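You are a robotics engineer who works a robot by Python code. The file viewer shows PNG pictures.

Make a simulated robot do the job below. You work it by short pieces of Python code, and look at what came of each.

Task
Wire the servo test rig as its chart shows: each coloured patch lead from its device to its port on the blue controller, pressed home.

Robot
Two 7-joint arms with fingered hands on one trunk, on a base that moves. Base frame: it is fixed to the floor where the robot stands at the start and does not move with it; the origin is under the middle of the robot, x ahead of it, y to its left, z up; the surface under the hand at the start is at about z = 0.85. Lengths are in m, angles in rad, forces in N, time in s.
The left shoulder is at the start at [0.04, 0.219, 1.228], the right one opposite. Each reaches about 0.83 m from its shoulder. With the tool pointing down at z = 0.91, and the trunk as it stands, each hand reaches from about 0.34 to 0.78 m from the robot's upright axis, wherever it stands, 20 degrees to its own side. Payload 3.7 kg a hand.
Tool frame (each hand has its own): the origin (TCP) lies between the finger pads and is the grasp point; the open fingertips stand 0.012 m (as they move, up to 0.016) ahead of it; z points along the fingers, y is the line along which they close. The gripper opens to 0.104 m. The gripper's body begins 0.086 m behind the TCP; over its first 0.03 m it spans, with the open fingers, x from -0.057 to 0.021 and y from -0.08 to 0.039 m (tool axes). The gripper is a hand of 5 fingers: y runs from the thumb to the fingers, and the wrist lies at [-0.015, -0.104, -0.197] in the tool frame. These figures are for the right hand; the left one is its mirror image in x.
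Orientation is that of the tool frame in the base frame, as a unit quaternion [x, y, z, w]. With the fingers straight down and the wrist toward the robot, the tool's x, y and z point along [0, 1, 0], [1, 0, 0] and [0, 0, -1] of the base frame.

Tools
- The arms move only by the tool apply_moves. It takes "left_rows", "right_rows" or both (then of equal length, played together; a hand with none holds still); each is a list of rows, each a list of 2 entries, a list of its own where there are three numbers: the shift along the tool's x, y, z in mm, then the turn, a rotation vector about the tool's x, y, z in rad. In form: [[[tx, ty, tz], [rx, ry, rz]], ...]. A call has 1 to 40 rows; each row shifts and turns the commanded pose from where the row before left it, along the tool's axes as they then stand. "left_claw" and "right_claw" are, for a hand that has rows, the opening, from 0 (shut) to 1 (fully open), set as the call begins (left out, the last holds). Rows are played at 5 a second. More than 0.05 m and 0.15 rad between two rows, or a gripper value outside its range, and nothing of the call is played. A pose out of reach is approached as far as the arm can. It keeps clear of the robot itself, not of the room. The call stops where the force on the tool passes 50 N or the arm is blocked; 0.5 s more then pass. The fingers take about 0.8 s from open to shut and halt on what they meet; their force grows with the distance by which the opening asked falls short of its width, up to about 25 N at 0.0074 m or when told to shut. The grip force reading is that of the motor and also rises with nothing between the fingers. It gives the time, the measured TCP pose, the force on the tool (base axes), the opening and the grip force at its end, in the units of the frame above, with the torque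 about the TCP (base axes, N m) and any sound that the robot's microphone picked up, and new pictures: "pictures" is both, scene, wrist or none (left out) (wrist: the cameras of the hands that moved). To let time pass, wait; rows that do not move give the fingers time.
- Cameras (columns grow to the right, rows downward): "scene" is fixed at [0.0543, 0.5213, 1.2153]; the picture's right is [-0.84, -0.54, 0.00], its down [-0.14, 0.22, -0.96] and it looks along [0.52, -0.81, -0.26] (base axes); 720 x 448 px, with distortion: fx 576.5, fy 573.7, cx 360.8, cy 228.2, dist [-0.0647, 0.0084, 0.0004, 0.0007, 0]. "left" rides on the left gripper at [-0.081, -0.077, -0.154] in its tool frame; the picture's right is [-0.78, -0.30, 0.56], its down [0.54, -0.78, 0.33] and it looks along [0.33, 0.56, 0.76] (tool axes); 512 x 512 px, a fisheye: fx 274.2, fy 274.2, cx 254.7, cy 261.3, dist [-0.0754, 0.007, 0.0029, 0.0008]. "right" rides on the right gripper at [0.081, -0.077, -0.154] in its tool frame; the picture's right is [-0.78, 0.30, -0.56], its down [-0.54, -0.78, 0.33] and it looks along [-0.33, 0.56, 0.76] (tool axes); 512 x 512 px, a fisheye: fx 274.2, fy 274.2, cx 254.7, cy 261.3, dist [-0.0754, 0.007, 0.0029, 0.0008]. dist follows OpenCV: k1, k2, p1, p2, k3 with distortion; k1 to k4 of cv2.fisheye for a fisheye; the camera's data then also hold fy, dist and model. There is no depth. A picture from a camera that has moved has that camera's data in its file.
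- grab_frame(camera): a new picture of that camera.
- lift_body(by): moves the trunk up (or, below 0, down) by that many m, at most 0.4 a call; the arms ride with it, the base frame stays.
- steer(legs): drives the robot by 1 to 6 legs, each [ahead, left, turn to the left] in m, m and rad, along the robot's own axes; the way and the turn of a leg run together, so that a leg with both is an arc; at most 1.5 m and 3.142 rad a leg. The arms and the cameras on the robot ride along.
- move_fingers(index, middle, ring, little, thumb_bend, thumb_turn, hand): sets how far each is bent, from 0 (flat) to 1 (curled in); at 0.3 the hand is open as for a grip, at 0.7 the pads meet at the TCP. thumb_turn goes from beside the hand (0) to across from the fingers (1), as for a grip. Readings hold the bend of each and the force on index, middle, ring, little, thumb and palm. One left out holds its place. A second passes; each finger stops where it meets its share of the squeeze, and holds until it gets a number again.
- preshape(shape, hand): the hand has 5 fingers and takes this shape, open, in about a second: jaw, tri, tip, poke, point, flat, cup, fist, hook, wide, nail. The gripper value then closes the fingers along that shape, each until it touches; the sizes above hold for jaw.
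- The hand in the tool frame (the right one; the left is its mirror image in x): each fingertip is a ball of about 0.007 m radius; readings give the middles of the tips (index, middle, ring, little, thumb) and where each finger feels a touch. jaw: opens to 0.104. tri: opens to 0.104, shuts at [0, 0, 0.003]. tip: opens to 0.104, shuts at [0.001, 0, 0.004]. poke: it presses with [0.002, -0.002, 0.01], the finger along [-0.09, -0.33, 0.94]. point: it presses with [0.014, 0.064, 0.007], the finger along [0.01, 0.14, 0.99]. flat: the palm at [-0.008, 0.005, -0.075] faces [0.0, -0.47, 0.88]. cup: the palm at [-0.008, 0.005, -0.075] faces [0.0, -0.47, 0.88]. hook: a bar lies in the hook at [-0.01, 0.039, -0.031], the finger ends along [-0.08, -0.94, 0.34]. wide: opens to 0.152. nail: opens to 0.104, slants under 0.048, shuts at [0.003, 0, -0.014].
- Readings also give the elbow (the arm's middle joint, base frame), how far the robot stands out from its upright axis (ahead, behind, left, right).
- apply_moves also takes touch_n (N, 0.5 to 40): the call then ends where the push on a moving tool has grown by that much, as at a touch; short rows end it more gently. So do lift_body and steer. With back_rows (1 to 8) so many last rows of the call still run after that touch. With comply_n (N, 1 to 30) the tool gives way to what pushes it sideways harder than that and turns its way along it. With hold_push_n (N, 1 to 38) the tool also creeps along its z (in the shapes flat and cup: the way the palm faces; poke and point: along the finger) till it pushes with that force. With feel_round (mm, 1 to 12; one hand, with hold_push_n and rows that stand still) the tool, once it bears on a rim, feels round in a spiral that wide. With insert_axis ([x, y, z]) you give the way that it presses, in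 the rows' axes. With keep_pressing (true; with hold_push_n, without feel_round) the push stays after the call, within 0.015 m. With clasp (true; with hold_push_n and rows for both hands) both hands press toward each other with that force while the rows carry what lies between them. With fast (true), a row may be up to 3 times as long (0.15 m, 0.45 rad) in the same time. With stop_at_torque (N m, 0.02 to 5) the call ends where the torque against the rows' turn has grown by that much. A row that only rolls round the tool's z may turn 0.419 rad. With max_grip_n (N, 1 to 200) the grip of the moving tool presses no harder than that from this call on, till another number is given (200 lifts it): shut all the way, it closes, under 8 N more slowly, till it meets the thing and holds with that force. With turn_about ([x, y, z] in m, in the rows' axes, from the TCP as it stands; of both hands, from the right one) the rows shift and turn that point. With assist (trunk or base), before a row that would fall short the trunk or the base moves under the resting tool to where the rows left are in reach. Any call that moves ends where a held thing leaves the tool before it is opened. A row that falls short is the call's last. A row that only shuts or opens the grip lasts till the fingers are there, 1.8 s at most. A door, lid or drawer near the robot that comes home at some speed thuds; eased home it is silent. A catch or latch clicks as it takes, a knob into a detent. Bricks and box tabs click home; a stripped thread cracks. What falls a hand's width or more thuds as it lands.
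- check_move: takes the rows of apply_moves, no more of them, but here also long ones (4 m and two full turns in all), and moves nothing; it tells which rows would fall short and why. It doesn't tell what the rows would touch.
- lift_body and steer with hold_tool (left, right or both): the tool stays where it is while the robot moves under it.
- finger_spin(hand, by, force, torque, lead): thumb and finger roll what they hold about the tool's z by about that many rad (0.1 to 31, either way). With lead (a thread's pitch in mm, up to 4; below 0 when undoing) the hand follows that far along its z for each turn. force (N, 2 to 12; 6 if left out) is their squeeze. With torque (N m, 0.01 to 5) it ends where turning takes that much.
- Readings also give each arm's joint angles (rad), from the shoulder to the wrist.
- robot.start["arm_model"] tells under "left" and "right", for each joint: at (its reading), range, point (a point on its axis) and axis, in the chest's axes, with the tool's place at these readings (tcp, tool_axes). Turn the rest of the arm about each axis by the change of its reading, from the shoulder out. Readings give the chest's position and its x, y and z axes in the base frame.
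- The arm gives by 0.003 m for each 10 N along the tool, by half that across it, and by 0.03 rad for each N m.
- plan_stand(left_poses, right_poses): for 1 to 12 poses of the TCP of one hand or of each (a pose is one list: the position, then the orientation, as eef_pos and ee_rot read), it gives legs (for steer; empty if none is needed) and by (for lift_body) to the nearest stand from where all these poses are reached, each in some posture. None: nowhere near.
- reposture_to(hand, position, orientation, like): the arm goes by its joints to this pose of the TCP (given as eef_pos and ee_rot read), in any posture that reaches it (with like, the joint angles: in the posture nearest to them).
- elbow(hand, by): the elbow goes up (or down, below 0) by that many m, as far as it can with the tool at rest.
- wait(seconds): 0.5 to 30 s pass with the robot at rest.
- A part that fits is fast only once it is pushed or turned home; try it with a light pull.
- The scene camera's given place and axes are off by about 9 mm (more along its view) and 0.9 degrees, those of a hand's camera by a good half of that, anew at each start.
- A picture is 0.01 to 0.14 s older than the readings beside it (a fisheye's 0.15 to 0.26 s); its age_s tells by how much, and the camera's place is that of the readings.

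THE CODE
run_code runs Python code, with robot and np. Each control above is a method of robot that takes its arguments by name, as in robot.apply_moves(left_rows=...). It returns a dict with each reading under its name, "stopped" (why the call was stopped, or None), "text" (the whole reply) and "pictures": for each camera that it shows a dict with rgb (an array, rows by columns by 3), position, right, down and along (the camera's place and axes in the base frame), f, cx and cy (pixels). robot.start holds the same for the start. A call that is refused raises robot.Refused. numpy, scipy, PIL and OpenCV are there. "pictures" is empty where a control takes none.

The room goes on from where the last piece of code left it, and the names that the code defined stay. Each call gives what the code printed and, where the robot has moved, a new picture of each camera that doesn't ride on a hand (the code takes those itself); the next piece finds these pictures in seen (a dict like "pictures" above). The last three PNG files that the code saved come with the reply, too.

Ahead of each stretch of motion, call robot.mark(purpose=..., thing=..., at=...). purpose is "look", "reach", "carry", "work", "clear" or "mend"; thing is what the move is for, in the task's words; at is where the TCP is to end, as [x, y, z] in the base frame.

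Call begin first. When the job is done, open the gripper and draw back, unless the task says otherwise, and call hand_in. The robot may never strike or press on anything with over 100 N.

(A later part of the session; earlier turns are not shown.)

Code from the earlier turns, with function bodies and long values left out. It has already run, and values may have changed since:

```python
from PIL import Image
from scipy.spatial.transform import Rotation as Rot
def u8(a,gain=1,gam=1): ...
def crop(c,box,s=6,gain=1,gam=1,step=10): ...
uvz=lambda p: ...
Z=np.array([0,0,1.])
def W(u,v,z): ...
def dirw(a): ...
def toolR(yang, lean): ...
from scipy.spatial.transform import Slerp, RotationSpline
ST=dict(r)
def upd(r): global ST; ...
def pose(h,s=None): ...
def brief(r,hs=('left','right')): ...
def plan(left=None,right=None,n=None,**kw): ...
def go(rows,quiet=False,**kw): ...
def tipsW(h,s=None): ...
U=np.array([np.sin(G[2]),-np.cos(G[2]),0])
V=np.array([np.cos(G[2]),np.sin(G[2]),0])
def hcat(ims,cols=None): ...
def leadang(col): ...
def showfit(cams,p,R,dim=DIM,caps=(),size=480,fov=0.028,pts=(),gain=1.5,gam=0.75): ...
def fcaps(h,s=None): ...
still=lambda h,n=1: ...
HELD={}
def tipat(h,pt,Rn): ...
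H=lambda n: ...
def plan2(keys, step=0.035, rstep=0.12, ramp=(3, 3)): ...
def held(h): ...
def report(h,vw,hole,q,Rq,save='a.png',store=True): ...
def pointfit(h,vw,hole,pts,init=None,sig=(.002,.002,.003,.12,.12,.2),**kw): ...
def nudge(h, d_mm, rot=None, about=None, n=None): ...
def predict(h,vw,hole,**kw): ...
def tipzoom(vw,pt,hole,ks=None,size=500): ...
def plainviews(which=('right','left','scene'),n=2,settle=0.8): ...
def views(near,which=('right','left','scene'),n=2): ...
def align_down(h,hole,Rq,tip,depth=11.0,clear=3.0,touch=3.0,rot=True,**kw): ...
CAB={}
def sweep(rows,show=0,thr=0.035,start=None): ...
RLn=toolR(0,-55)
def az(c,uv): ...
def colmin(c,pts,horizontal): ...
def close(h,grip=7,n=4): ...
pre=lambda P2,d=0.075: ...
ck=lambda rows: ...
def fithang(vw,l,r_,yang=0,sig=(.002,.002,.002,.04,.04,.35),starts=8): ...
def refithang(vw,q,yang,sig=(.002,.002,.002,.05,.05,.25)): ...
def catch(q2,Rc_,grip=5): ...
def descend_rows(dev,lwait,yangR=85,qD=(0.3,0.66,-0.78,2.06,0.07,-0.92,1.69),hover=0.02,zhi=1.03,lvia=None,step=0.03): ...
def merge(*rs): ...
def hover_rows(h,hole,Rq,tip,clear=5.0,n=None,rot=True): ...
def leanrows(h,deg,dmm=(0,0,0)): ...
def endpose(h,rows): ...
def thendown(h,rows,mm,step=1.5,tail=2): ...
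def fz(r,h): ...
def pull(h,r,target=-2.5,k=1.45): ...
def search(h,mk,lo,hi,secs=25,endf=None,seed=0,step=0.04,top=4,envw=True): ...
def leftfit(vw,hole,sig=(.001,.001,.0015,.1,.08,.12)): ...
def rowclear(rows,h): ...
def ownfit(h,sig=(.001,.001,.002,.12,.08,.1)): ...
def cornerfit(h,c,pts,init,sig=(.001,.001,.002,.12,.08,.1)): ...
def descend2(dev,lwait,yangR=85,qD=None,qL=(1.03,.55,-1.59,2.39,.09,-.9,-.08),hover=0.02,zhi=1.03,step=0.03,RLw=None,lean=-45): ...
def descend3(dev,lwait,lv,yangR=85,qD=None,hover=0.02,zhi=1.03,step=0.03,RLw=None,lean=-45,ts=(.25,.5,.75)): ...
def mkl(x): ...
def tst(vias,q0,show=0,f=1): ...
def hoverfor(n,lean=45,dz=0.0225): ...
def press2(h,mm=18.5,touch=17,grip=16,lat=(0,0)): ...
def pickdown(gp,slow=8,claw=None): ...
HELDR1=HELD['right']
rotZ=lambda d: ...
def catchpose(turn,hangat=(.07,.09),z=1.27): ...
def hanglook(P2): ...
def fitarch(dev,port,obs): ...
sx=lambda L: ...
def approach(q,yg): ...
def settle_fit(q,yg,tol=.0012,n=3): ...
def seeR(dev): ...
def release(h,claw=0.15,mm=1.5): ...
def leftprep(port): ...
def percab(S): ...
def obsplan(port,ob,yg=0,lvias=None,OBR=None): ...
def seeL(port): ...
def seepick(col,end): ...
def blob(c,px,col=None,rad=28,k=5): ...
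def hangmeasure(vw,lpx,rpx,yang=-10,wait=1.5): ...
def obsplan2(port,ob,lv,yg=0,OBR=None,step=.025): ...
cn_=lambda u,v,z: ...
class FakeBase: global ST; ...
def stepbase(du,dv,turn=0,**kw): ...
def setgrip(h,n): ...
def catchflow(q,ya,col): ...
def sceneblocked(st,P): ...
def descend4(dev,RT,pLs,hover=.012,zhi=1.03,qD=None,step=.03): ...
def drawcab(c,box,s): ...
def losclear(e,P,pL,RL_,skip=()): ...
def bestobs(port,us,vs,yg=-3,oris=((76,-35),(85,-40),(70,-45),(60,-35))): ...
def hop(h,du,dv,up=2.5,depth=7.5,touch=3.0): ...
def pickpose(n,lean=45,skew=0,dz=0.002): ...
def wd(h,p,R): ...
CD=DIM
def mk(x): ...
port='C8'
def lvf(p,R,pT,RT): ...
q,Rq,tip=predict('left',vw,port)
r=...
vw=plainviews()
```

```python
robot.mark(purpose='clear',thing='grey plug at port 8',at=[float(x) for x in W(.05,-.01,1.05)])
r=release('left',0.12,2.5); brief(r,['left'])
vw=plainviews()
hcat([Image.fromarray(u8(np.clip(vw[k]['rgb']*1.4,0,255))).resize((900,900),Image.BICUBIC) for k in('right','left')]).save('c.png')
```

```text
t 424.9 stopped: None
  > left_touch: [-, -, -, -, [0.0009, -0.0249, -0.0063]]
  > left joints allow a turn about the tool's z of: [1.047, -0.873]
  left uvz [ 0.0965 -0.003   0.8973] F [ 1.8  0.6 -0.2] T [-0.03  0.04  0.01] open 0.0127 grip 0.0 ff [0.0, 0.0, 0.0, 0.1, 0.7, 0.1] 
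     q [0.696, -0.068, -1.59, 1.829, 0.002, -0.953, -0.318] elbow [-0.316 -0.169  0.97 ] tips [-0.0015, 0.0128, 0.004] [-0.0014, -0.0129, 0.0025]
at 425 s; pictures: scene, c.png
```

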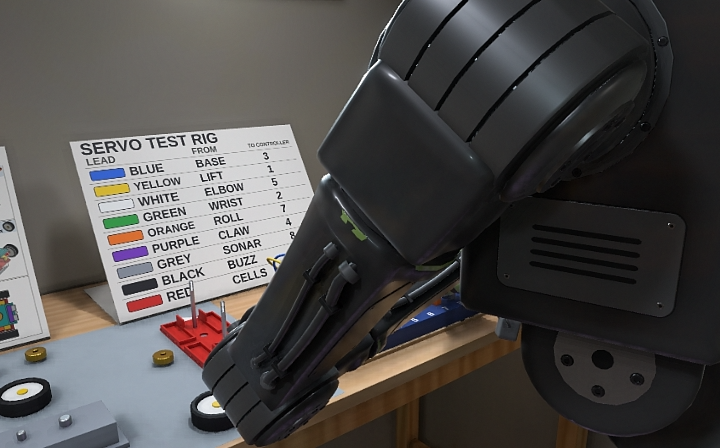

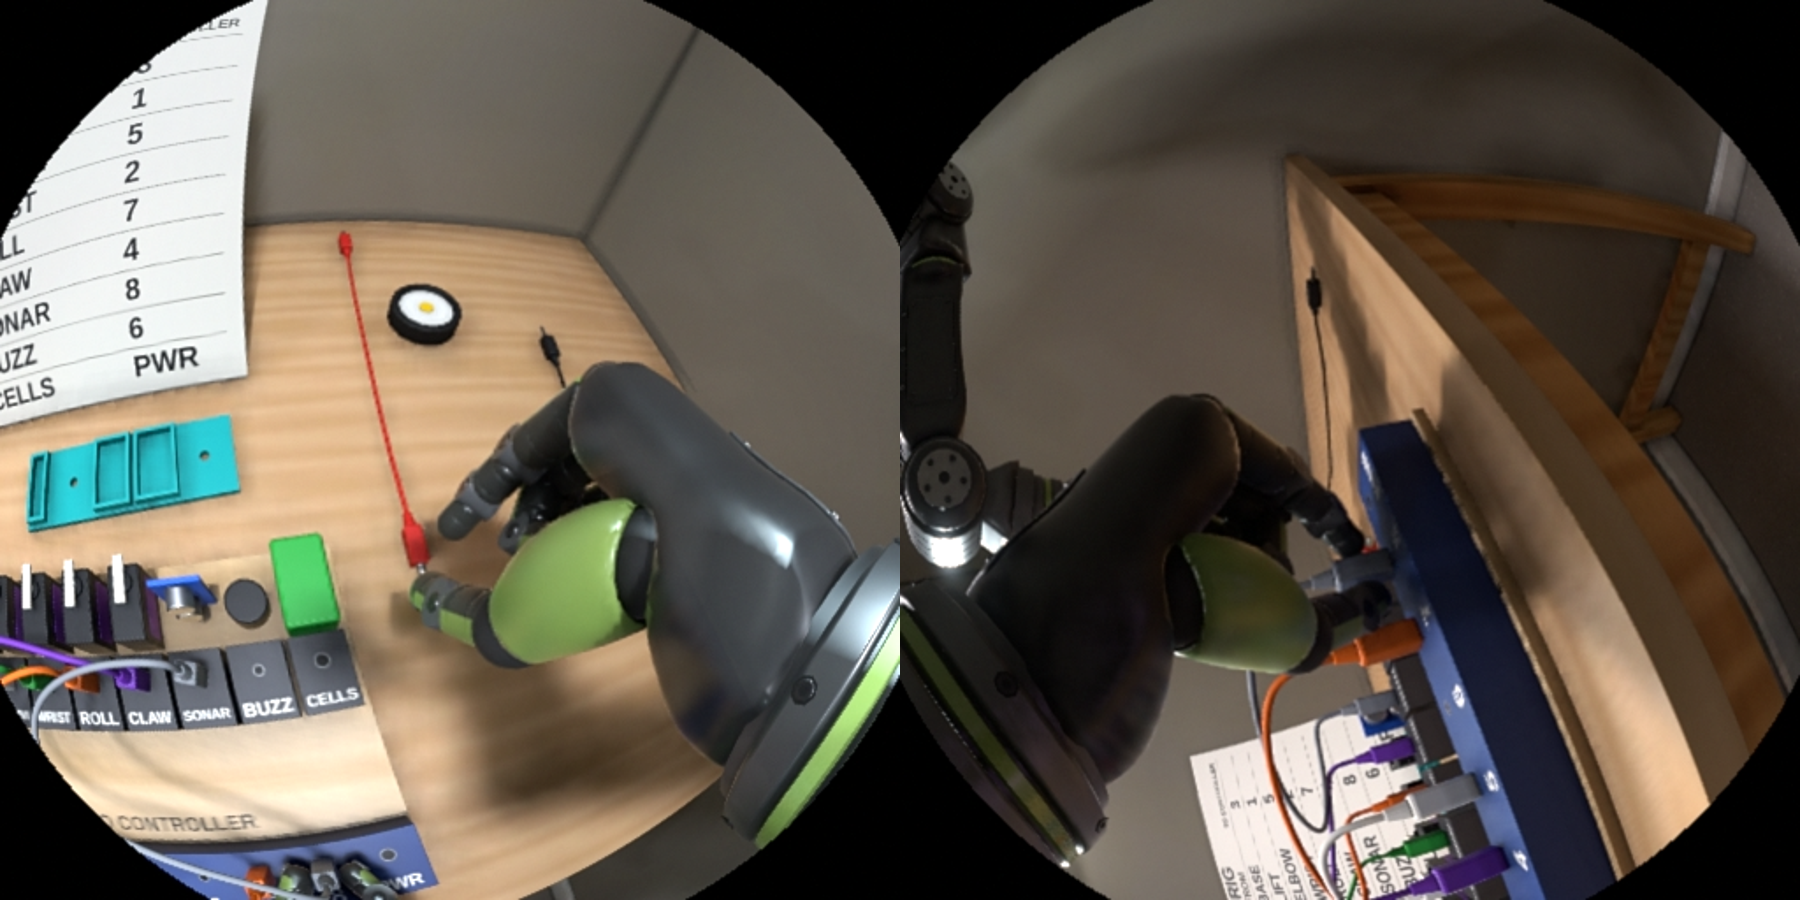

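```python
CAB['grey']=fitarch('D7','C8',[(vw['right'],[(74,377),(45.5,385),(25.6,404),(20,421),(77,482),(114,496),(153.6,507)]),(vw['left'],[(239,412),(242,449),(240,471),(225,462),(208,429),(200,398)])])
p_,R_=pose('left'); P2=catchpose(38,(.067,.097))[2]; pL=pre(P2)
Ra=rotZ(-6)@R_; Rb=rotZ(-12)@R_
vl=[(p_-V*.008+Z*.003+U*.001,R_),(p_-V*.028+Z*.016-U*.001,Ra),(W(.08,-.035,.97),Rb),(W(.055,-.005,1.035),toolR(-12,-55)),(pL,RLn)]
pb,Rb_=pickpose('blackA',45,0,.0225); print(uvz(pb),leadang('black'))
pr,Rr=pose('right'); sl=Slerp([0,1],Rot.from_matrix([Rr,Rb_]))
vr=[(pr+(pb-pr)*.1+Z*.008,sl(.08).as_matrix()),(pr+(pb-pr)*.3+Z*.025,sl(.3).as_matrix()),(pr+(pb-pr)*.6+Z*.04,sl(.62).as_matrix()),(pb+Z*.035-U*.01,sl(.95).as_matrix()),(pb,Rb_)]
rows=plan2(dict(right=vr,left=vl),step=.03); st=sweep(rows,show=3); print(ck(rows)); print(rowclear(rows,'left'))
```

```text
D7 cost 12 [((0.064), (0.108), (0.911)), ((0.049), (0.11), (0.931)), ((0.018), (0.102), (0.934)), ((-0.004), (0.08), (0.94)), ((-0.0), (0.054), (0.945)), ((0.028), (0.039), (0.95)), ((0.058), (0.026), (0.95)), ((0.084), (0.01), (0.939))]
[0.3572 0.0236 0.8803] 89.17758121196981
   0 True sep 0.168 [ 1.    1.6  -1.36  2.35  0.59 -1.19  2.05] [ 0.69 -0.07 -1.59  1.82  0.   -0.95 -0.32]
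   3 True sep 0.186 [ 1.05  1.57 -1.3   2.31  0.83 -1.45  1.97] [ 0.7  -0.05 -1.61  1.89  0.02 -0.97 -0.33]
   6 True sep 0.206 [ 1.09  1.49 -1.26  2.17  1.02 -1.77  1.92] [ 0.81 -0.01 -1.6   1.98  0.2  -0.94 -0.4 ]
   9 True sep 0.239 [ 1.27  1.42 -1.47  1.98  1.15 -1.98  1.92] [ 0.92  0.01 -1.54  2.08  0.35 -0.99 -0.43]
   12 True sep 0.298 [ 1.73  1.34 -2.17  1.76  1.34 -1.98  1.95] [ 1.03  0.   -1.44  2.13  0.44 -1.09 -0.41]
   15 True sep 0.350 [ 1.6   1.23 -2.22  1.56  1.4  -1.9   1.93] [ 1.02 -0.07 -1.4   2.09  0.29 -1.29 -0.28]
   16 True sep 0.355 [ 1.58  1.22 -2.22  1.53  1.41 -1.89  1.93] [ 1.02 -0.08 -1.4   2.08  0.28 -1.31 -0.27]
  rows 17 near: [(-0.0, 'l:lead', 'grey', 'index', 0), (0.008, 'l:ctrl', 'thumb', 0), (0.021, 'r:table', 'index', 16), (0.022, 'l:trunk', 3), (0.033, 'r:wall', 'arm', 0)]
  end right [ 1.58  1.22 -2.22  1.53  1.41 -1.89  1.93] elbow [ 0.37 -0.05  1.2 ] min margin 0.03
  end left [ 1.02 -0.08 -1.4   2.08  0.28 -1.31 -0.27] elbow [-0.33 -0.1   1.05] min margin 0.33
  sep [0.17 0.19 0.21 0.24 0.3  0.35]
every row is in reach
[(-0.0, 'gr', 'ind'), (0.002, 'gr', 'ind'), (0.007, 'gr', 'ind'), (0.013, 'gr', 'thu'), (0.019, 'gr', 'thu'), (0.022, 'gr', 'thu'), (0.024, 'or', 'thu'), (0.028, 'or', 'thu'), (0.033, 'or', 'thu'), (0.04, 'or', 'thu'), (0.047, 'or', 'thu'), (0.057, 'or', 'thu'), (0.068, 'or', 'thu'), (0.074, 'or', 'thu'), (0.076, 'or', 'thu'), (0.077, 'or', 'thu'), (0.077, 'or', 'thu')]
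at 425 s; pictures: scene
```

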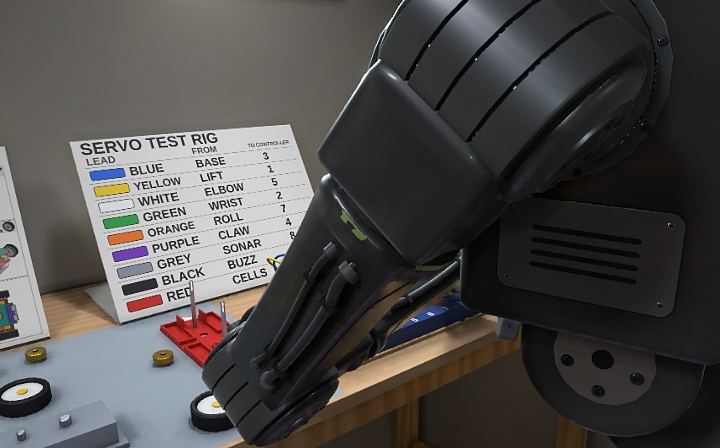

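```python
for sk in(0,8,15):
    pb,Rb_=pickpose('blackA',44,sk,.0225)
    def mk(x): return [(W(x[0],x[1],x[2]),toolR(x[3],x[4])),(W(x[5],x[6],x[7]),toolR(x[8],x[9])),(pb,Rb_)]
    print('skew',sk)
    x=search('right',mk,(.22,.06,.94,25,-15,.32,.01,.91,0,20),(.30,.14,1.0,60,25,.38,.07,.95,35,45),secs=10,top=2,endf=lambda q:-0.5*abs(q[2]+1.3))
    globals()['xb%d'%sk]=x
```

```text
skew 0
  sc -1.94 [ 0.271  0.06   0.979 30.022  9.155  0.332  0.07   0.931 23.923 22.929] margin 0.03 rows 15 dq 0.18 [ 1.33  1.27 -1.87  1.55  1.3  -1.98  1.92]
  sc -1.94 [ 0.269  0.06   0.993 27.887  6.355  0.325  0.058  0.937 21.753 21.701] margin 0.03 rows 15 dq 0.20 [ 1.33  1.27 -1.87  1.55  1.3  -1.98  1.92]
skew 8
  sc -1.77 [ 0.225  0.084  0.981 45.225 -1.771  0.37   0.027  0.92  19.598 31.955] margin 0.03 rows 14 dq 0.24 [ 1.3   1.29 -1.84  1.64  1.2  -1.98  1.87]
  sc -1.77 [ 0.22   0.14   0.978 41.379 -7.359  0.327  0.07   0.916 18.084 25.924] margin 0.03 rows 14 dq 0.22 [ 1.3   1.29 -1.84  1.64  1.2  -1.98  1.87]
skew 15
  sc -1.75 [ 0.244  0.076  0.997 49.64   2.744  0.327  0.07   0.91  30.335 20.319] margin 0.03 rows 14 dq 0.19 [ 1.26  1.3  -1.81  1.72  1.11 -1.98  1.83]
  sc -1.75 [ 0.243  0.087  1.    48.926  4.117  0.32   0.07   0.915 34.667 20.997] margin 0.03 rows 14 dq 0.18 [ 1.26  1.3  -1.81  1.72  1.11 -1.98  1.83]
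at 425 s; pictures: none, as the robot has not moved
```

```python
for ln,sk in((44,8),(40,8),(40,0),(36,5)):
    pb,Rb_=pickpose('blackA',ln,sk,.0225)
    vr=[(W(.26,.08,.975),toolR(35,5)),(W(.34,.04,.925),toolR(sk+10,ln-12)),(pb,Rb_)]
    rows=plan(right=vr,step=.03); print(ln,sk); st=sweep(rows); print(ck(rows))
    rows=plan(right=vr+[(pb-Z*.024,Rb_)],step=.03); st=sweep(rows); print(ck(rows))
```

```text
44 8
  rows 14 near: [(0.021, 'r:table', 'index', 13), (0.033, 'r:wall', 'arm', 0)]
  end right [ 1.37  1.28 -1.93  1.64  1.22 -1.96  1.88] elbow [ 0.38 -0.07  1.19] min margin 0.03
every row is in reach
  rows 15 near: [(-0.003, 'r:table', 'index', 14), (0.033, 'r:wall', 'arm', 0)]
  end right [ 1.39  1.23 -2.05  1.59  1.25 -1.87  1.9 ] elbow [ 0.37 -0.06  1.18] min margin 0.03
every row is in reach
40 8
  rows 14 near: [(0.021, 'r:table', 'index', 13), (0.033, 'r:wall', 'arm', 0)]
  end right [ 1.18  1.33 -1.69  1.7   1.15 -1.98  1.91] elbow [ 0.39 -0.09  1.18] min margin 0.03
every row is in reach
  rows 15 near: [(-0.003, 'r:table', 'index', 14), (0.033, 'r:wall', 'arm', 0)]
  end right [ 1.26  1.29 -1.85  1.65  1.17 -1.89  1.94] elbow [ 0.38 -0.08  1.18] min margin 0.03
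every row is in reach
40 0
  rows 15 near: [(0.021, 'r:table', 'index', 14), (0.033, 'r:wall', 'arm', 0)]
  end right [ 1.31  1.32 -1.82  1.62  1.27 -1.96  1.97] elbow [ 0.39 -0.08  1.18] min margin 0.03
every row is in reach
  rows 15 near: [(-0.003, 'r:table', 'index', 14), (0.033, 'r:wall', 'arm', 0)]
  end right [ 1.34  1.27 -1.94  1.57  1.3  -1.87  1.99] elbow [ 0.38 -0.07  1.18] min margin 0.03
every row is in reach
36 5
  rows 14 near: [(0.021, 'r:table', 'index', 13), (0.033, 'r:wall', 'arm', 0)]
  end right [ 1.03  1.37 -1.49  1.73  1.13 -1.98  1.96] elbow [ 0.4  -0.1   1.17] min margin 0.03
every row is in reach
  rows 15 near: [(-0.003, 'r:table', 'index', 14), (0.033, 'r:wall', 'arm', 0)]
  end right [ 1.09  1.33 -1.63  1.68  1.14 -1.9   1.99] elbow [ 0.39 -0.09  1.17] min margin 0.03
every row is in reach
at 425 s; pictures: scene
```

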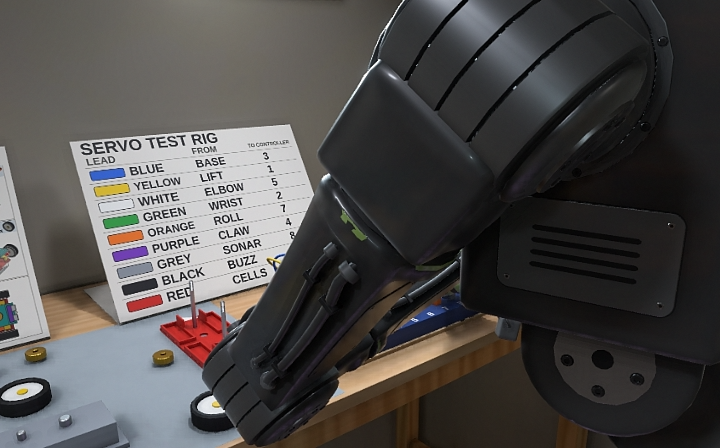

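```python
pb,Rb_=pickpose('blackA',43,8,.0225); pr,Rr=pose('right')
vr=[(pr+(W(.26,.08,.975)-pr)*.12,toolR(53,-17)),(pr+(W(.26,.08,.975)-pr)*.5,toolR(45,-8)),(W(.27,.075,.97),toolR(33,8)),(W(.34,.04,.925),toolR(18,31)),(pb,Rb_)]
rows=plan2(dict(right=vr,left=vl),step=.03); st=sweep(rows); c_=ck(rows); print(c_); print(rowclear(rows,'left')[:8])
if c_.startswith('every'):
    robot.mark(purpose='reach',thing='black lead',at=[float(x) for x in pickpose('blackA',43,8)[0]])
    r=go(rows,right_claw=0.22)
    vw,qw,Rw,aw=seepick('black','A')
```

```text
rows 15 near: [(0.001, 'l:lead', 'grey', 'index', 0), (0.009, 'l:ctrl', 'thumb', 0), (0.021, 'r:table', 'index', 14), (0.022, 'l:trunk', 2), (0.033, 'r:wall', 'arm', 0)]
  end right [ 1.35  1.29 -1.9   1.66  1.21 -1.96  1.89] elbow [ 0.38 -0.07  1.19] min margin 0.03
  end left [ 1.01 -0.08 -1.4   2.08  0.28 -1.31 -0.27] elbow [-0.33 -0.1   1.05] min margin 0.33
  sep [0.17 0.19 0.22 0.29 0.34]
every row is in reach
[(0.001, 'gr', 'ind'), (0.006, 'gr', 'ind'), (0.014, 'gr', 'thu'), (0.021, 'gr', 'thu'), (0.024, 'or', 'thu'), (0.029, 'or', 'thu'), (0.037, 'or', 'thu'), (0.046, 'or', 'thu')]
t 428.4 stopped: None
  > left joints allow a turn about the tool's z of: [1.396, -1.047]
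  > right joints allow a turn about the tool's z of: [1.047, -3.316]
  right uvz [0.3554 0.0242 0.8811] F [0.4 0.7 0.7] T [-0.01 -0.01  0.03] open 0.021 grip 0.1 ff [0.1, 0.1, 0.0, 0.0, 0.1, 0.0] 
     q [1.218, 1.306, -1.728, 1.665, 1.173, -2.005, 1.878] elbow [ 0.381 -0.08   1.178] tips [0.0, 0.018, 0.0038] [0.0002, -0.0185, 0.0026]
  left uvz [0.0418 0.0214 1.0409] F [-0.7 -0.6 -0.6] T [-0.01  0.02  0.01] open 0.0126 grip 0.1 ff [0.1, 0.1, 0.0, 0.0, 0.0, 0.0] 
     q [1.129, -0.059, -1.464, 2.091, 0.307, -1.29, -0.145] elbow [-0.341 -0.091  1.08 ] tips [-0.0015, 0.0128, 0.004] [0.0001, -0.0138, 0.0031]
black moved [ 1.2 -1.3  0.4] [0.358  0.0189 0.8564] ang -91.0 score -197 pinch [0.3573 0.0213 0.8783]
at 428 s; pictures: scene, a.png, b.png, c.png
```

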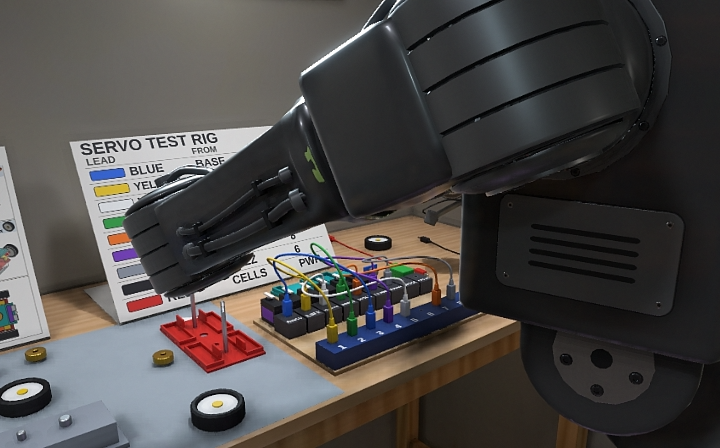

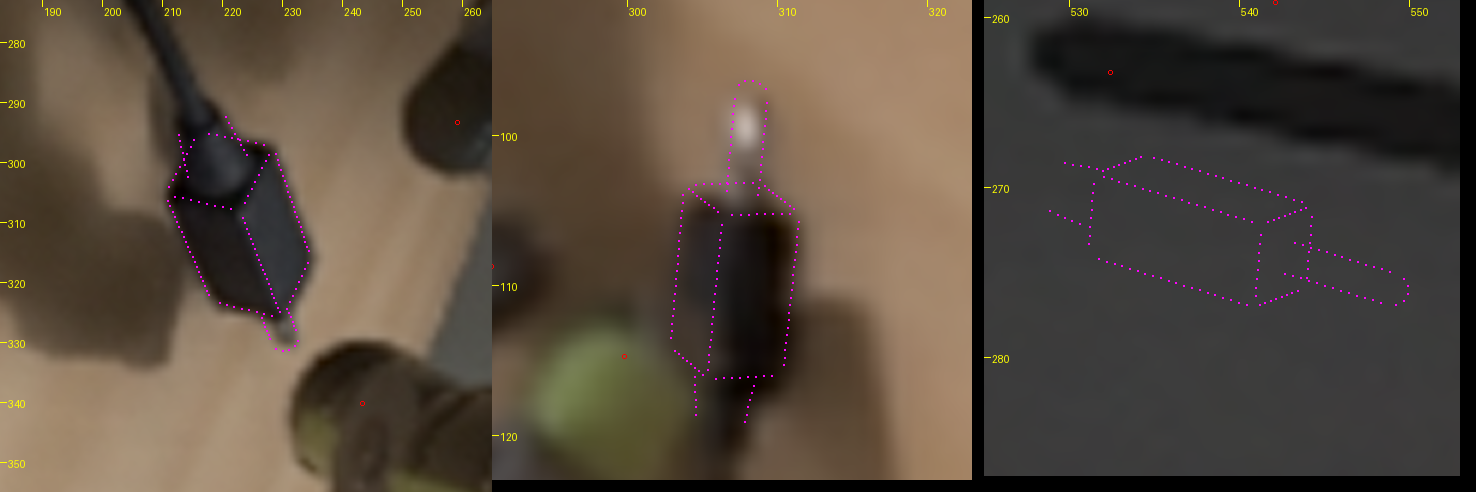

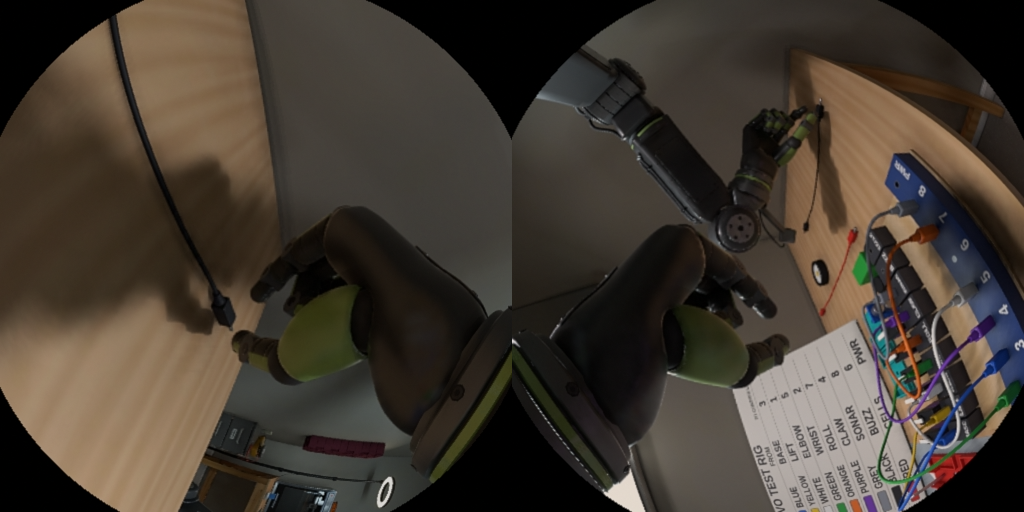

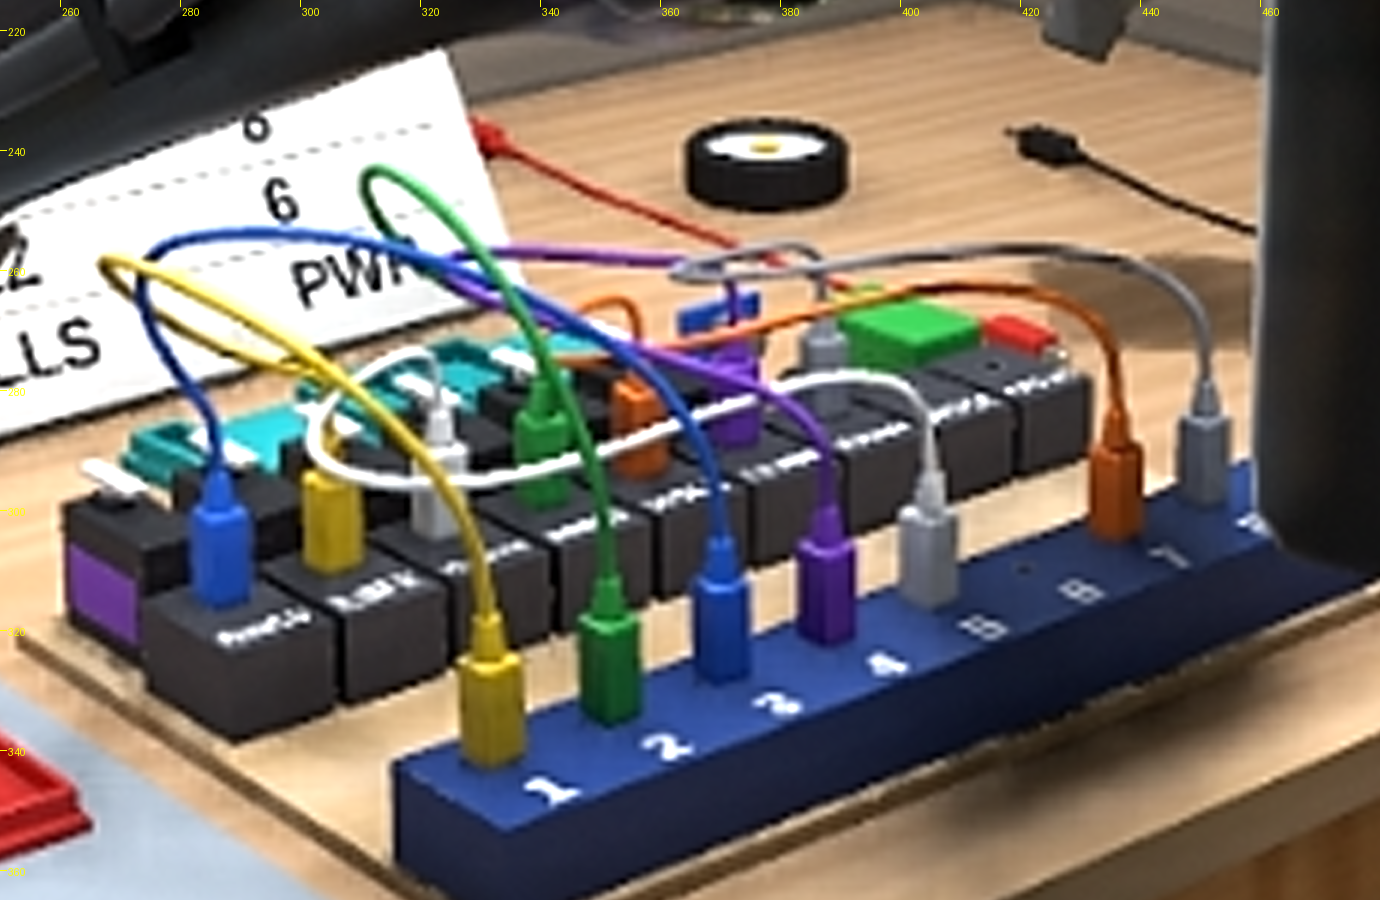

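```python
gp=uvz(qw+dirw(aw+180)*.002)
cur=uvz(tipsW('right')[[0,4]].mean(0)); d=(np.r_[gp[:2],0.857]-cur)*1000; print(gp,d)
rows=nudge('right',(d[0],d[1],d[2]-4)); c_=ck(rows); print(c_)
if c_.startswith('every'):
    r=pickdown(gp)
    r=close('right',20,5); HELD['right']=HELDR1
    c=plainviews(('right',))['right']; c['caps']=fcaps('right')
    hcat(showfit([c],*held('right'),CD,size=700,fov=0.025,gain=2.0,pts=tipsW('right')[[0,4]])).save('c.png')
    print(ST['right_joint angles'])
```

```text
[0.358  0.0209 0.8564] [  0.6572  -0.3347 -21.2977]
every row is in reach
stopped in row 10 (right hand): the force on the tool changed by as much as was asked; the commanded pose now lies on the row's line, as far along as the tool got [] tips [array([0.3756, 0.0227, 0.8582]), array([0.3393, 0.0191, 0.859 ])]
right open 0.0034 ff [21.0, 0.0, 0.0, 0.0, 18.7, 0.0] tips [0.0009, 0.0075, 0.0044] [0.0004, -0.0112, 0.003] F [-0.06, -0.69, 1.87] ['right_touch: [[0.0003, 0.0051, 0.005], -, -, -, [0.0006, -0.0062, 0.0029]]']
[1.178, 1.279, -1.735, 1.627, 1.164, -1.96, 1.885]
at 433 s; pictures: scene, c.png
```

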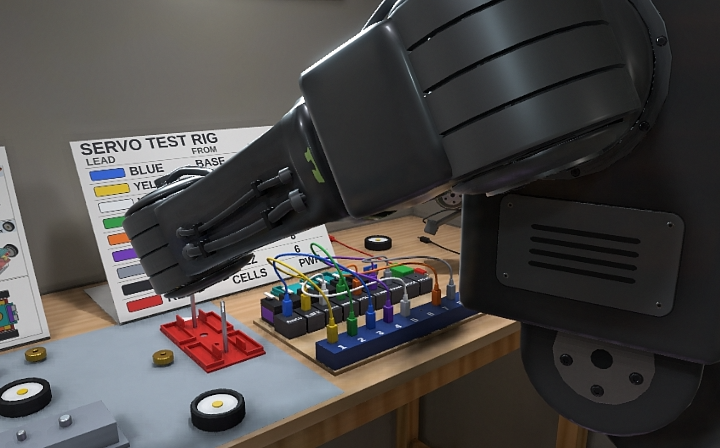

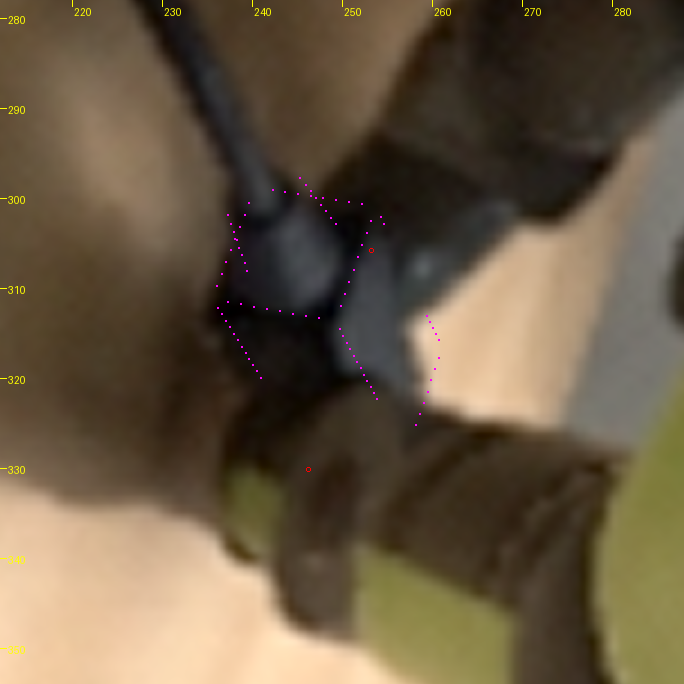

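```python
pc,Rcc,P2=catchpose(38,(.07,.095)); P2=W(.067,.098,1.031)
p,R=pose('right')
def mk(x): return [(p+Z*.035+V*.005,toolR(x[8],x[9])),(W(x[0],x[1],1.03),toolR(x[2],x[3])),(W(x[4],x[5],1.19),toolR(x[6],x[7])),(pc,Rcc)]
x=search('right',mk,(.34,.06,15,-10,.29,.09,55,-20,7,34),(.40,.16,70,35,.37,.2,110,20,14,43),secs=30,endf=lambda q:-0.5*abs(q[2]+0.85))
vr=mk(x)
rows=plan(right=vr,step=.03,ramp=(3,6)); st=sweep(rows,show=3); print(ck(rows))
```

```text
sc -2.62 [ 0.344  0.06  58.728  0.068  0.313  0.105 88.462 -4.536 14.    34.   ] margin 0.06 rows 25 dq 0.20 [ 1.66  1.59 -1.07  2.    2.06 -0.9  -0.13]
  sc -2.62 [ 0.349  0.06  53.108 -1.758  0.32   0.113 88.379 -2.988 14.    34.   ] margin 0.06 rows 25 dq 0.20 [ 1.66  1.59 -1.07  2.    2.06 -0.9  -0.13]
  sc -2.63 [ 0.346  0.071 58.531 -0.57   0.312  0.09  88.714 -2.075 14.    34.   ] margin 0.06 rows 25 dq 0.20 [ 1.67  1.59 -1.08  2.    2.06 -0.9  -0.13]
  sc -2.63 [ 0.353  0.06  58.638 -0.463  0.321  0.099 95.516 -5.658 13.914 34.   ] margin 0.06 rows 25 dq 0.21 [ 1.66  1.59 -1.07  2.    2.06 -0.9  -0.13]
   0 True sep 0.360 [ 1.19  1.3  -1.73  1.66  1.15 -1.96  1.89]
   3 True sep 0.339 [ 1.28  1.5  -1.68  1.99  0.99 -1.91  1.87]
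   6 True sep 0.322 [ 1.36  1.77 -1.61  2.26  0.85 -1.68  1.69]
   9 True sep 0.308 [ 1.45  2.02 -1.5   2.33  0.95 -1.33  1.3 ]
   12 True sep 0.305 [ 1.53  2.01 -1.24  2.19  1.33 -1.33  0.83]
   15 True sep 0.320 [ 1.59  1.82 -1.    1.97  1.55 -1.53  0.52]
   18 True sep 0.310 [ 1.67  1.74 -0.96  1.9   1.74 -1.44  0.26]
   21 True sep 0.285 [ 1.7   1.68 -1.01  1.94  1.92 -1.18  0.07]
   24 True sep 0.268 [ 1.69  1.62 -1.07  1.98  2.03 -0.97 -0.07]
   27 True sep 0.263 [ 1.67  1.59 -1.08  2.    2.06 -0.9  -0.13]
  rows 28 near: [(0.009, 'r:table', 'index', 0), (0.017, 'r:wall', 'arm', 7)]
  end right [ 1.67  1.59 -1.08  2.    2.06 -0.9  -0.13] elbow [ 0.42 -0.16  1.22] min margin 0.05
every row is in reach
at 433 s; pictures: scene
```

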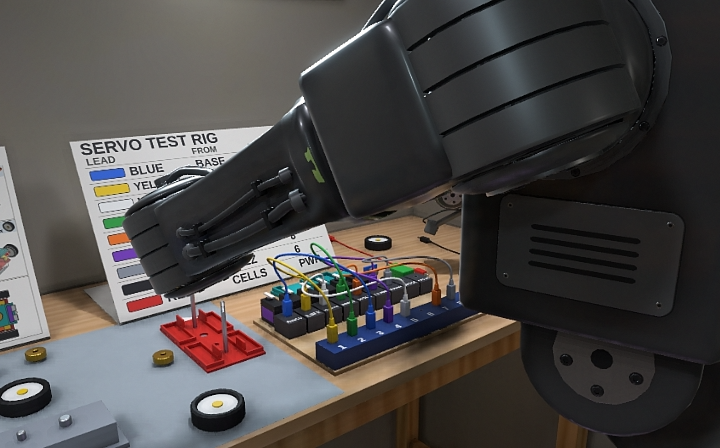

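```python
for xx in [(.36,.13,50,5,.33,.17,85,5,13,35),(.36,.16,48,8,.33,.2,82,10,13,35),(.35,.12,45,0,.31,.16,85,0,13,35),(.34,.15,50,0,.30,.19,88,3,13,35)]:
    rows=plan(right=mk(xx),step=.03,ramp=(3,6)); print(xx); st=sweep(rows); print(ck(rows))
```

```text
(0.36, 0.13, 50, 5, 0.33, 0.17, 85, 5, 13, 35)
  rows 28 near: [(0.009, 'r:table', 'index', 0), (0.02, 'r:wall', 'arm', 9)]
  end right [ 1.75  1.58 -1.16  2.    2.06 -0.9  -0.13] elbow [ 0.42 -0.16  1.22] min margin 0.05
every row is in reach
(0.36, 0.16, 48, 8, 0.33, 0.2, 82, 10, 13, 35)
  rows 29 near: [(0.009, 'r:table', 'index', 0), (0.03, 'r:wall', 'arm', 9)]
  end right [ 1.75  1.58 -1.16  2.    2.06 -0.9  -0.13] elbow [ 0.42 -0.16  1.22] min margin 0.05
every row is in reach
(0.35, 0.12, 45, 0, 0.31, 0.16, 85, 0, 13, 35)
  rows 28 near: [(0.009, 'r:table', 'index', 0), (0.019, 'r:wall', 'arm', 9)]
  end right [ 1.74  1.58 -1.15  2.    2.06 -0.9  -0.13] elbow [ 0.42 -0.16  1.22] min margin 0.05
every row is in reach
(0.34, 0.15, 50, 0, 0.3, 0.19, 88, 3, 13, 35)
  rows 28 near: [(0.009, 'r:table', 'index', 0), (0.023, 'r:wall', 'arm', 9)]
  end right [ 1.73  1.58 -1.14  2.    2.06 -0.9  -0.13] elbow [ 0.42 -0.16  1.22] min margin 0.05
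every row is in reach
at 433 s; pictures: scene
```

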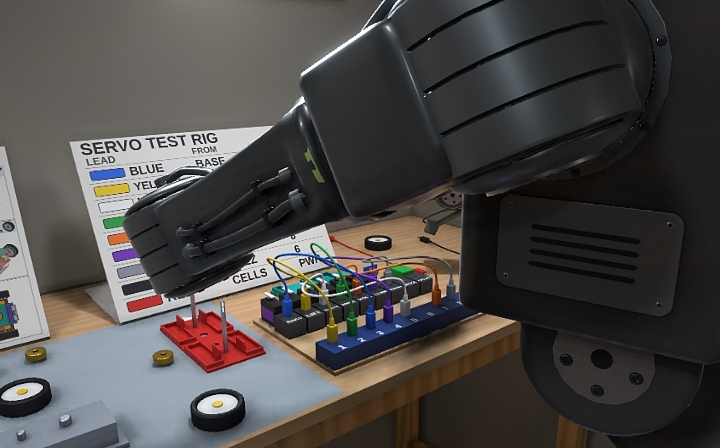

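```python
vr=mk((.36,.16,48,8,.33,.2,82,10,13,35)); rows=plan(right=vr,step=.03,ramp=(3,6))
rows['left_rows']=still('left',len(rows['right_rows']))['left_rows']
print(ck(rows))
robot.mark(purpose='carry',thing='black lead',at=[float(x) for x in pc])
r=go(rows,left_claw=0.3)
upd(robot.wait(seconds=1.0))
vw=hanglook(P2)
```

```text
every row is in reach
t 438.8 stopped: None
  > right_touch: [[0.0011, 0.0049, 0.0039], -, -, -, [0.0005, -0.0062, 0.0025]]
  > left joints allow a turn about the tool's z of: [1.396, -1.047]
  > right joints allow a turn about the tool's z of: [3.316, -2.793]
  right uvz [0.0971 0.1371 1.2698] F [0.5 0.5 0. ] T [-0.02 -0.01 -0.01] open 0.0035 grip 8.9 ff [9.4, 0.0, 0.1, 0.1, 9.6, 0.1] 
     q [1.573, 1.592, -0.981, 2.004, 2.068, -0.901, -0.129] elbow [ 0.422 -0.157  1.223] tips [0.001, 0.0098, 0.0052] [0.0001, -0.012, 0.0028]
  left uvz [0.0418 0.0214 1.0407] F [ 0.4 -0.1  0.5] T [0.   0.   0.01] open 0.0301 grip 0.1 ff [0.1, 0.0, 0.1, 0.0, 0.0, 0.1] 
     q [1.127, -0.059, -1.463, 2.091, 0.307, -1.288, -0.147] elbow [-0.341 -0.091  1.08 ] tips [-0.0003, 0.0229, 0.0037] [0.0007, -0.0229, 0.0033]
at 445 s; pictures: scene, a.png, b.png
```

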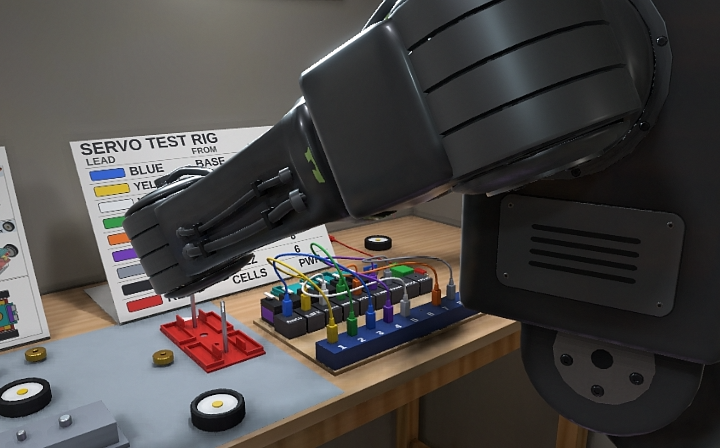

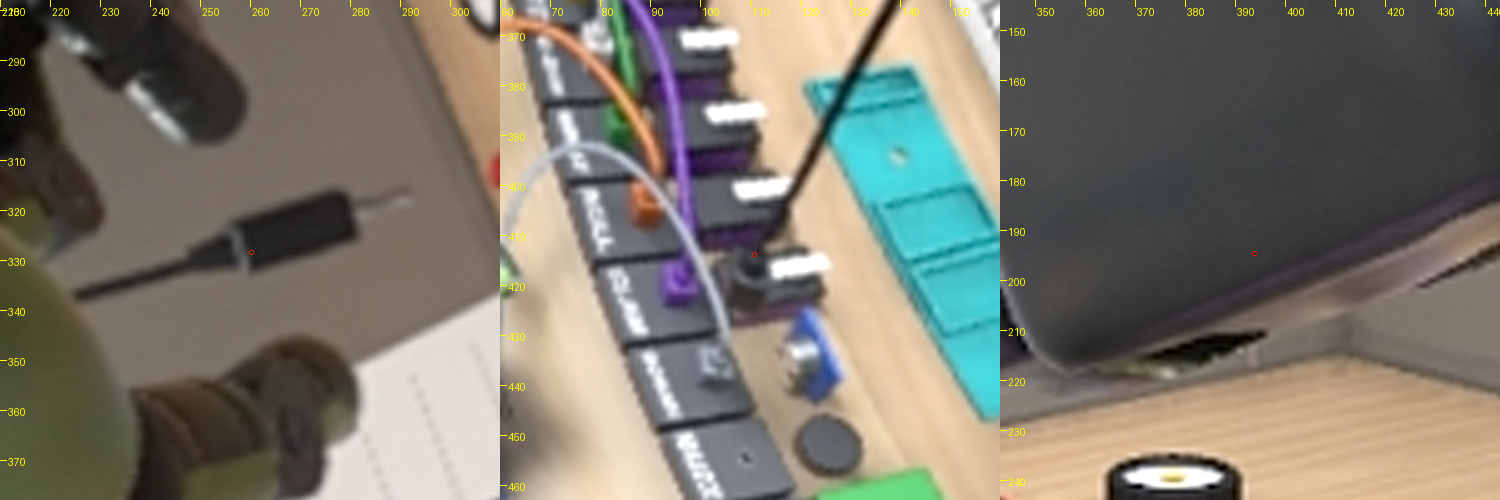

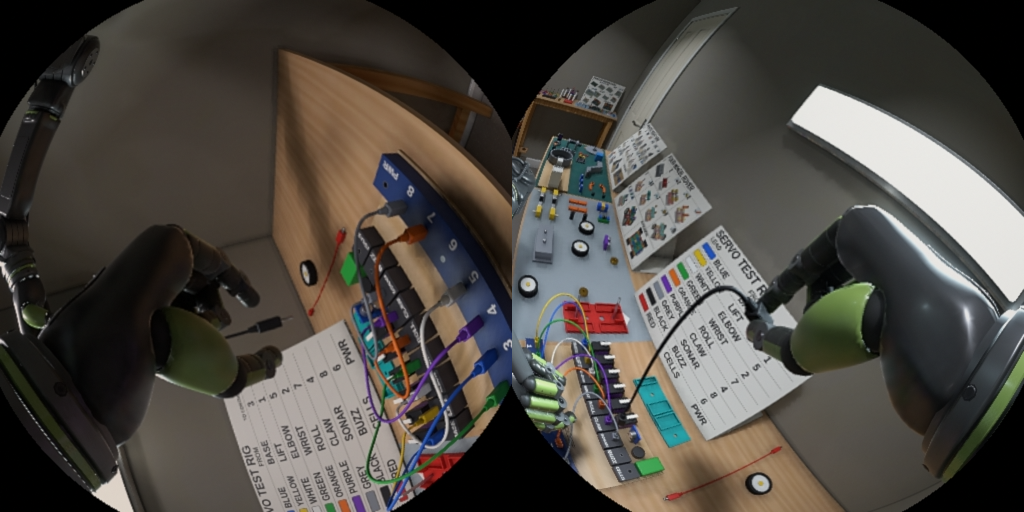

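```python
vw=plainviews(('left','right'),settle=0.5)
for k in vw: vw[k]['caps']=[]
q,Rq,ya=fithang(vw,np.array([269.,324.]),np.array([110.,418.5]),yang=-8,sig=(.002,.002,.002,.03,.03,.15),starts=14)
hcat(showfit([vw['left'],vw['right']],q,Rq,CD,size=700,fov=0.028,gain=2.0)).save('a.png')
```

```text
tri [0.0696 0.0974 1.0213] [array([ 0.1, -0.8]), array([ 0. , -0.5])] fit [0.0661 0.0961 1.0188] axis [ 0.02 -0.04 -1.  ] yang -13 score -243
at 446 s; pictures: a.png
```

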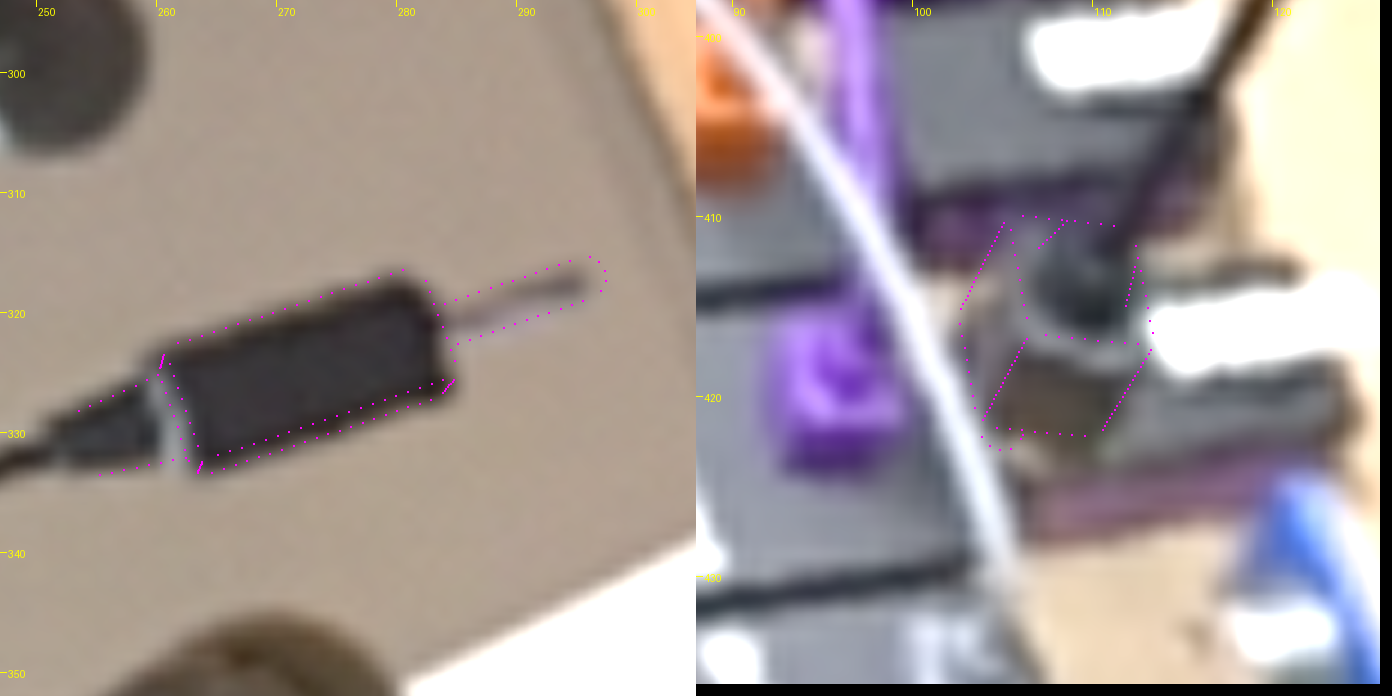

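```python
for i in range(4):
    upd(robot.wait(seconds=0.6)); vw=plainviews(('left','right'),settle=0.2)
    for k in vw: vw[k]['caps']=[]
    q,Rq,ya=refithang(vw,q,-10,sig=(.002,.002,.002,.03,.03,.12))
```

```text
fit [0.0658 0.0961 1.0187] axis [ 0.02 -0.03 -1.  ] yang -15 score -243 pinch [0.0412 0.0248 1.0394]
fit [0.0658 0.096  1.0187] axis [ 0.02 -0.03 -1.  ] yang -15 score -241 pinch [0.0412 0.0248 1.0394]
fit [0.0658 0.0961 1.0187] axis [ 0.02 -0.03 -1.  ] yang -15 score -245 pinch [0.0412 0.0248 1.0394]
fit [0.0658 0.0961 1.0187] axis [ 0.02 -0.03 -1.  ] yang -14 score -246 pinch [0.0412 0.0247 1.0394]
at 449 s; pictures: scene, a.png
```

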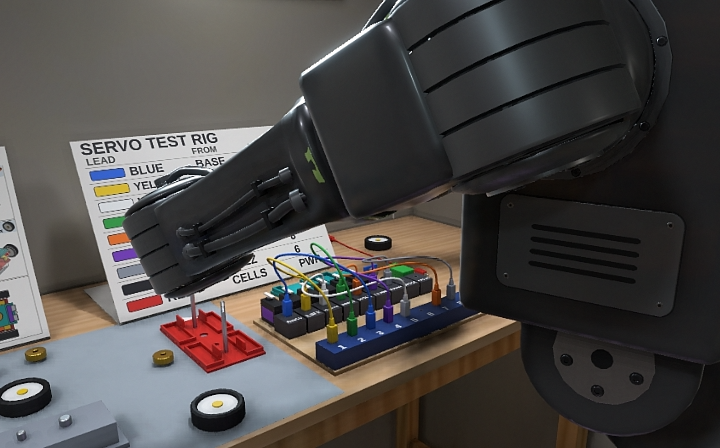

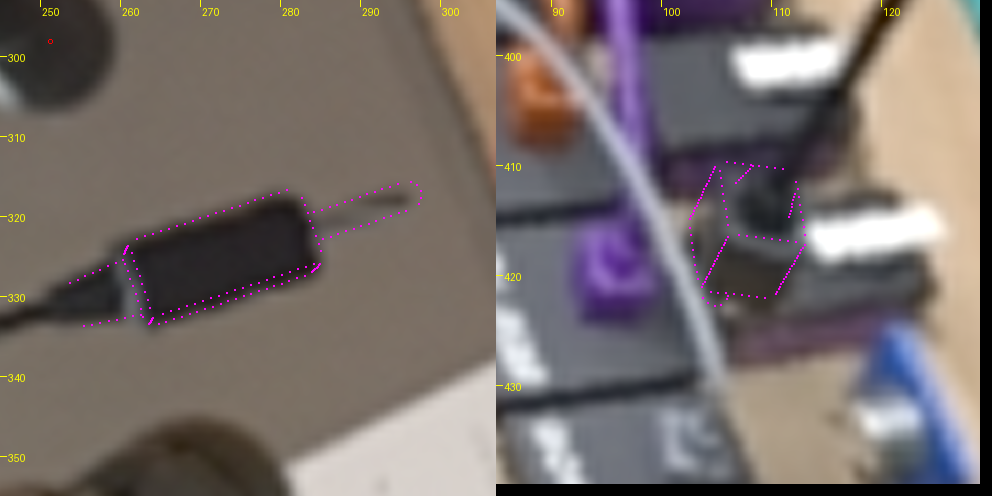

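```python
c=catchflow(q,-12,'black')
if c is not None: crop(c,(228,285,273,335),16,gain=1.6,step=5).save('b.png')
```

```text
every row is in reach
fit [0.0654 0.0972 1.0184] axis [ 0.01 -0.03 -1.  ] yang -27 score -280 pinch [0.0619 0.0794 1.0216]
left open 0.0024 ff [5.5, 0.1, 0.0, 0.1, 5.5, 0.0] tips [-0.0019, 0.0098, 0.0047] [-0.0001, -0.0105, 0.0029] F [-0.32, -0.09, -0.13] ['left_touch: [[-0.0012, 0.0056, 0.0054], -, -, -, [-0.0001, -0.0057, 0.0039]]']
left holds [-2.4 -0.8  4.7] [-0.82 -0.13  0.56] y [-0.07  0.99  0.12] score -174
t 453.9 stopped: None
  > left_mean force: [-0.32, -0.09, -0.13]
  > left_touch: [[-0.0012, 0.0056, 0.0054], -, -, -, [-0.0001, -0.0057, 0.0039]]
  > right_mean force: [-0.21, -0.17, -0.4]
  > right_touch: [[0.0011, 0.0053, 0.0041], -, -, -, [0.001, -0.0056, 0.0036]]
  > left joints allow a turn about the tool's z of: [1.396, -1.047]
  left uvz [0.0651 0.0955 1.0229] F [-0.6  0.2  0.6] T [-0.03 -0.04 -0.02] open 0.0024 grip 4.9 ff [5.5, 0.1, 0.0, 0.1, 5.5, 0.0] 
     q [1.484, 0.042, -1.681, 1.691, 1.114, -0.408, -0.77] elbow [-0.382 -0.067  1.183] tips [-0.0019, 0.0098, 0.0047] [-0.0001, -0.0105, 0.0029]
at 454 s; pictures: scene, a.png, c.png, b.png
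```

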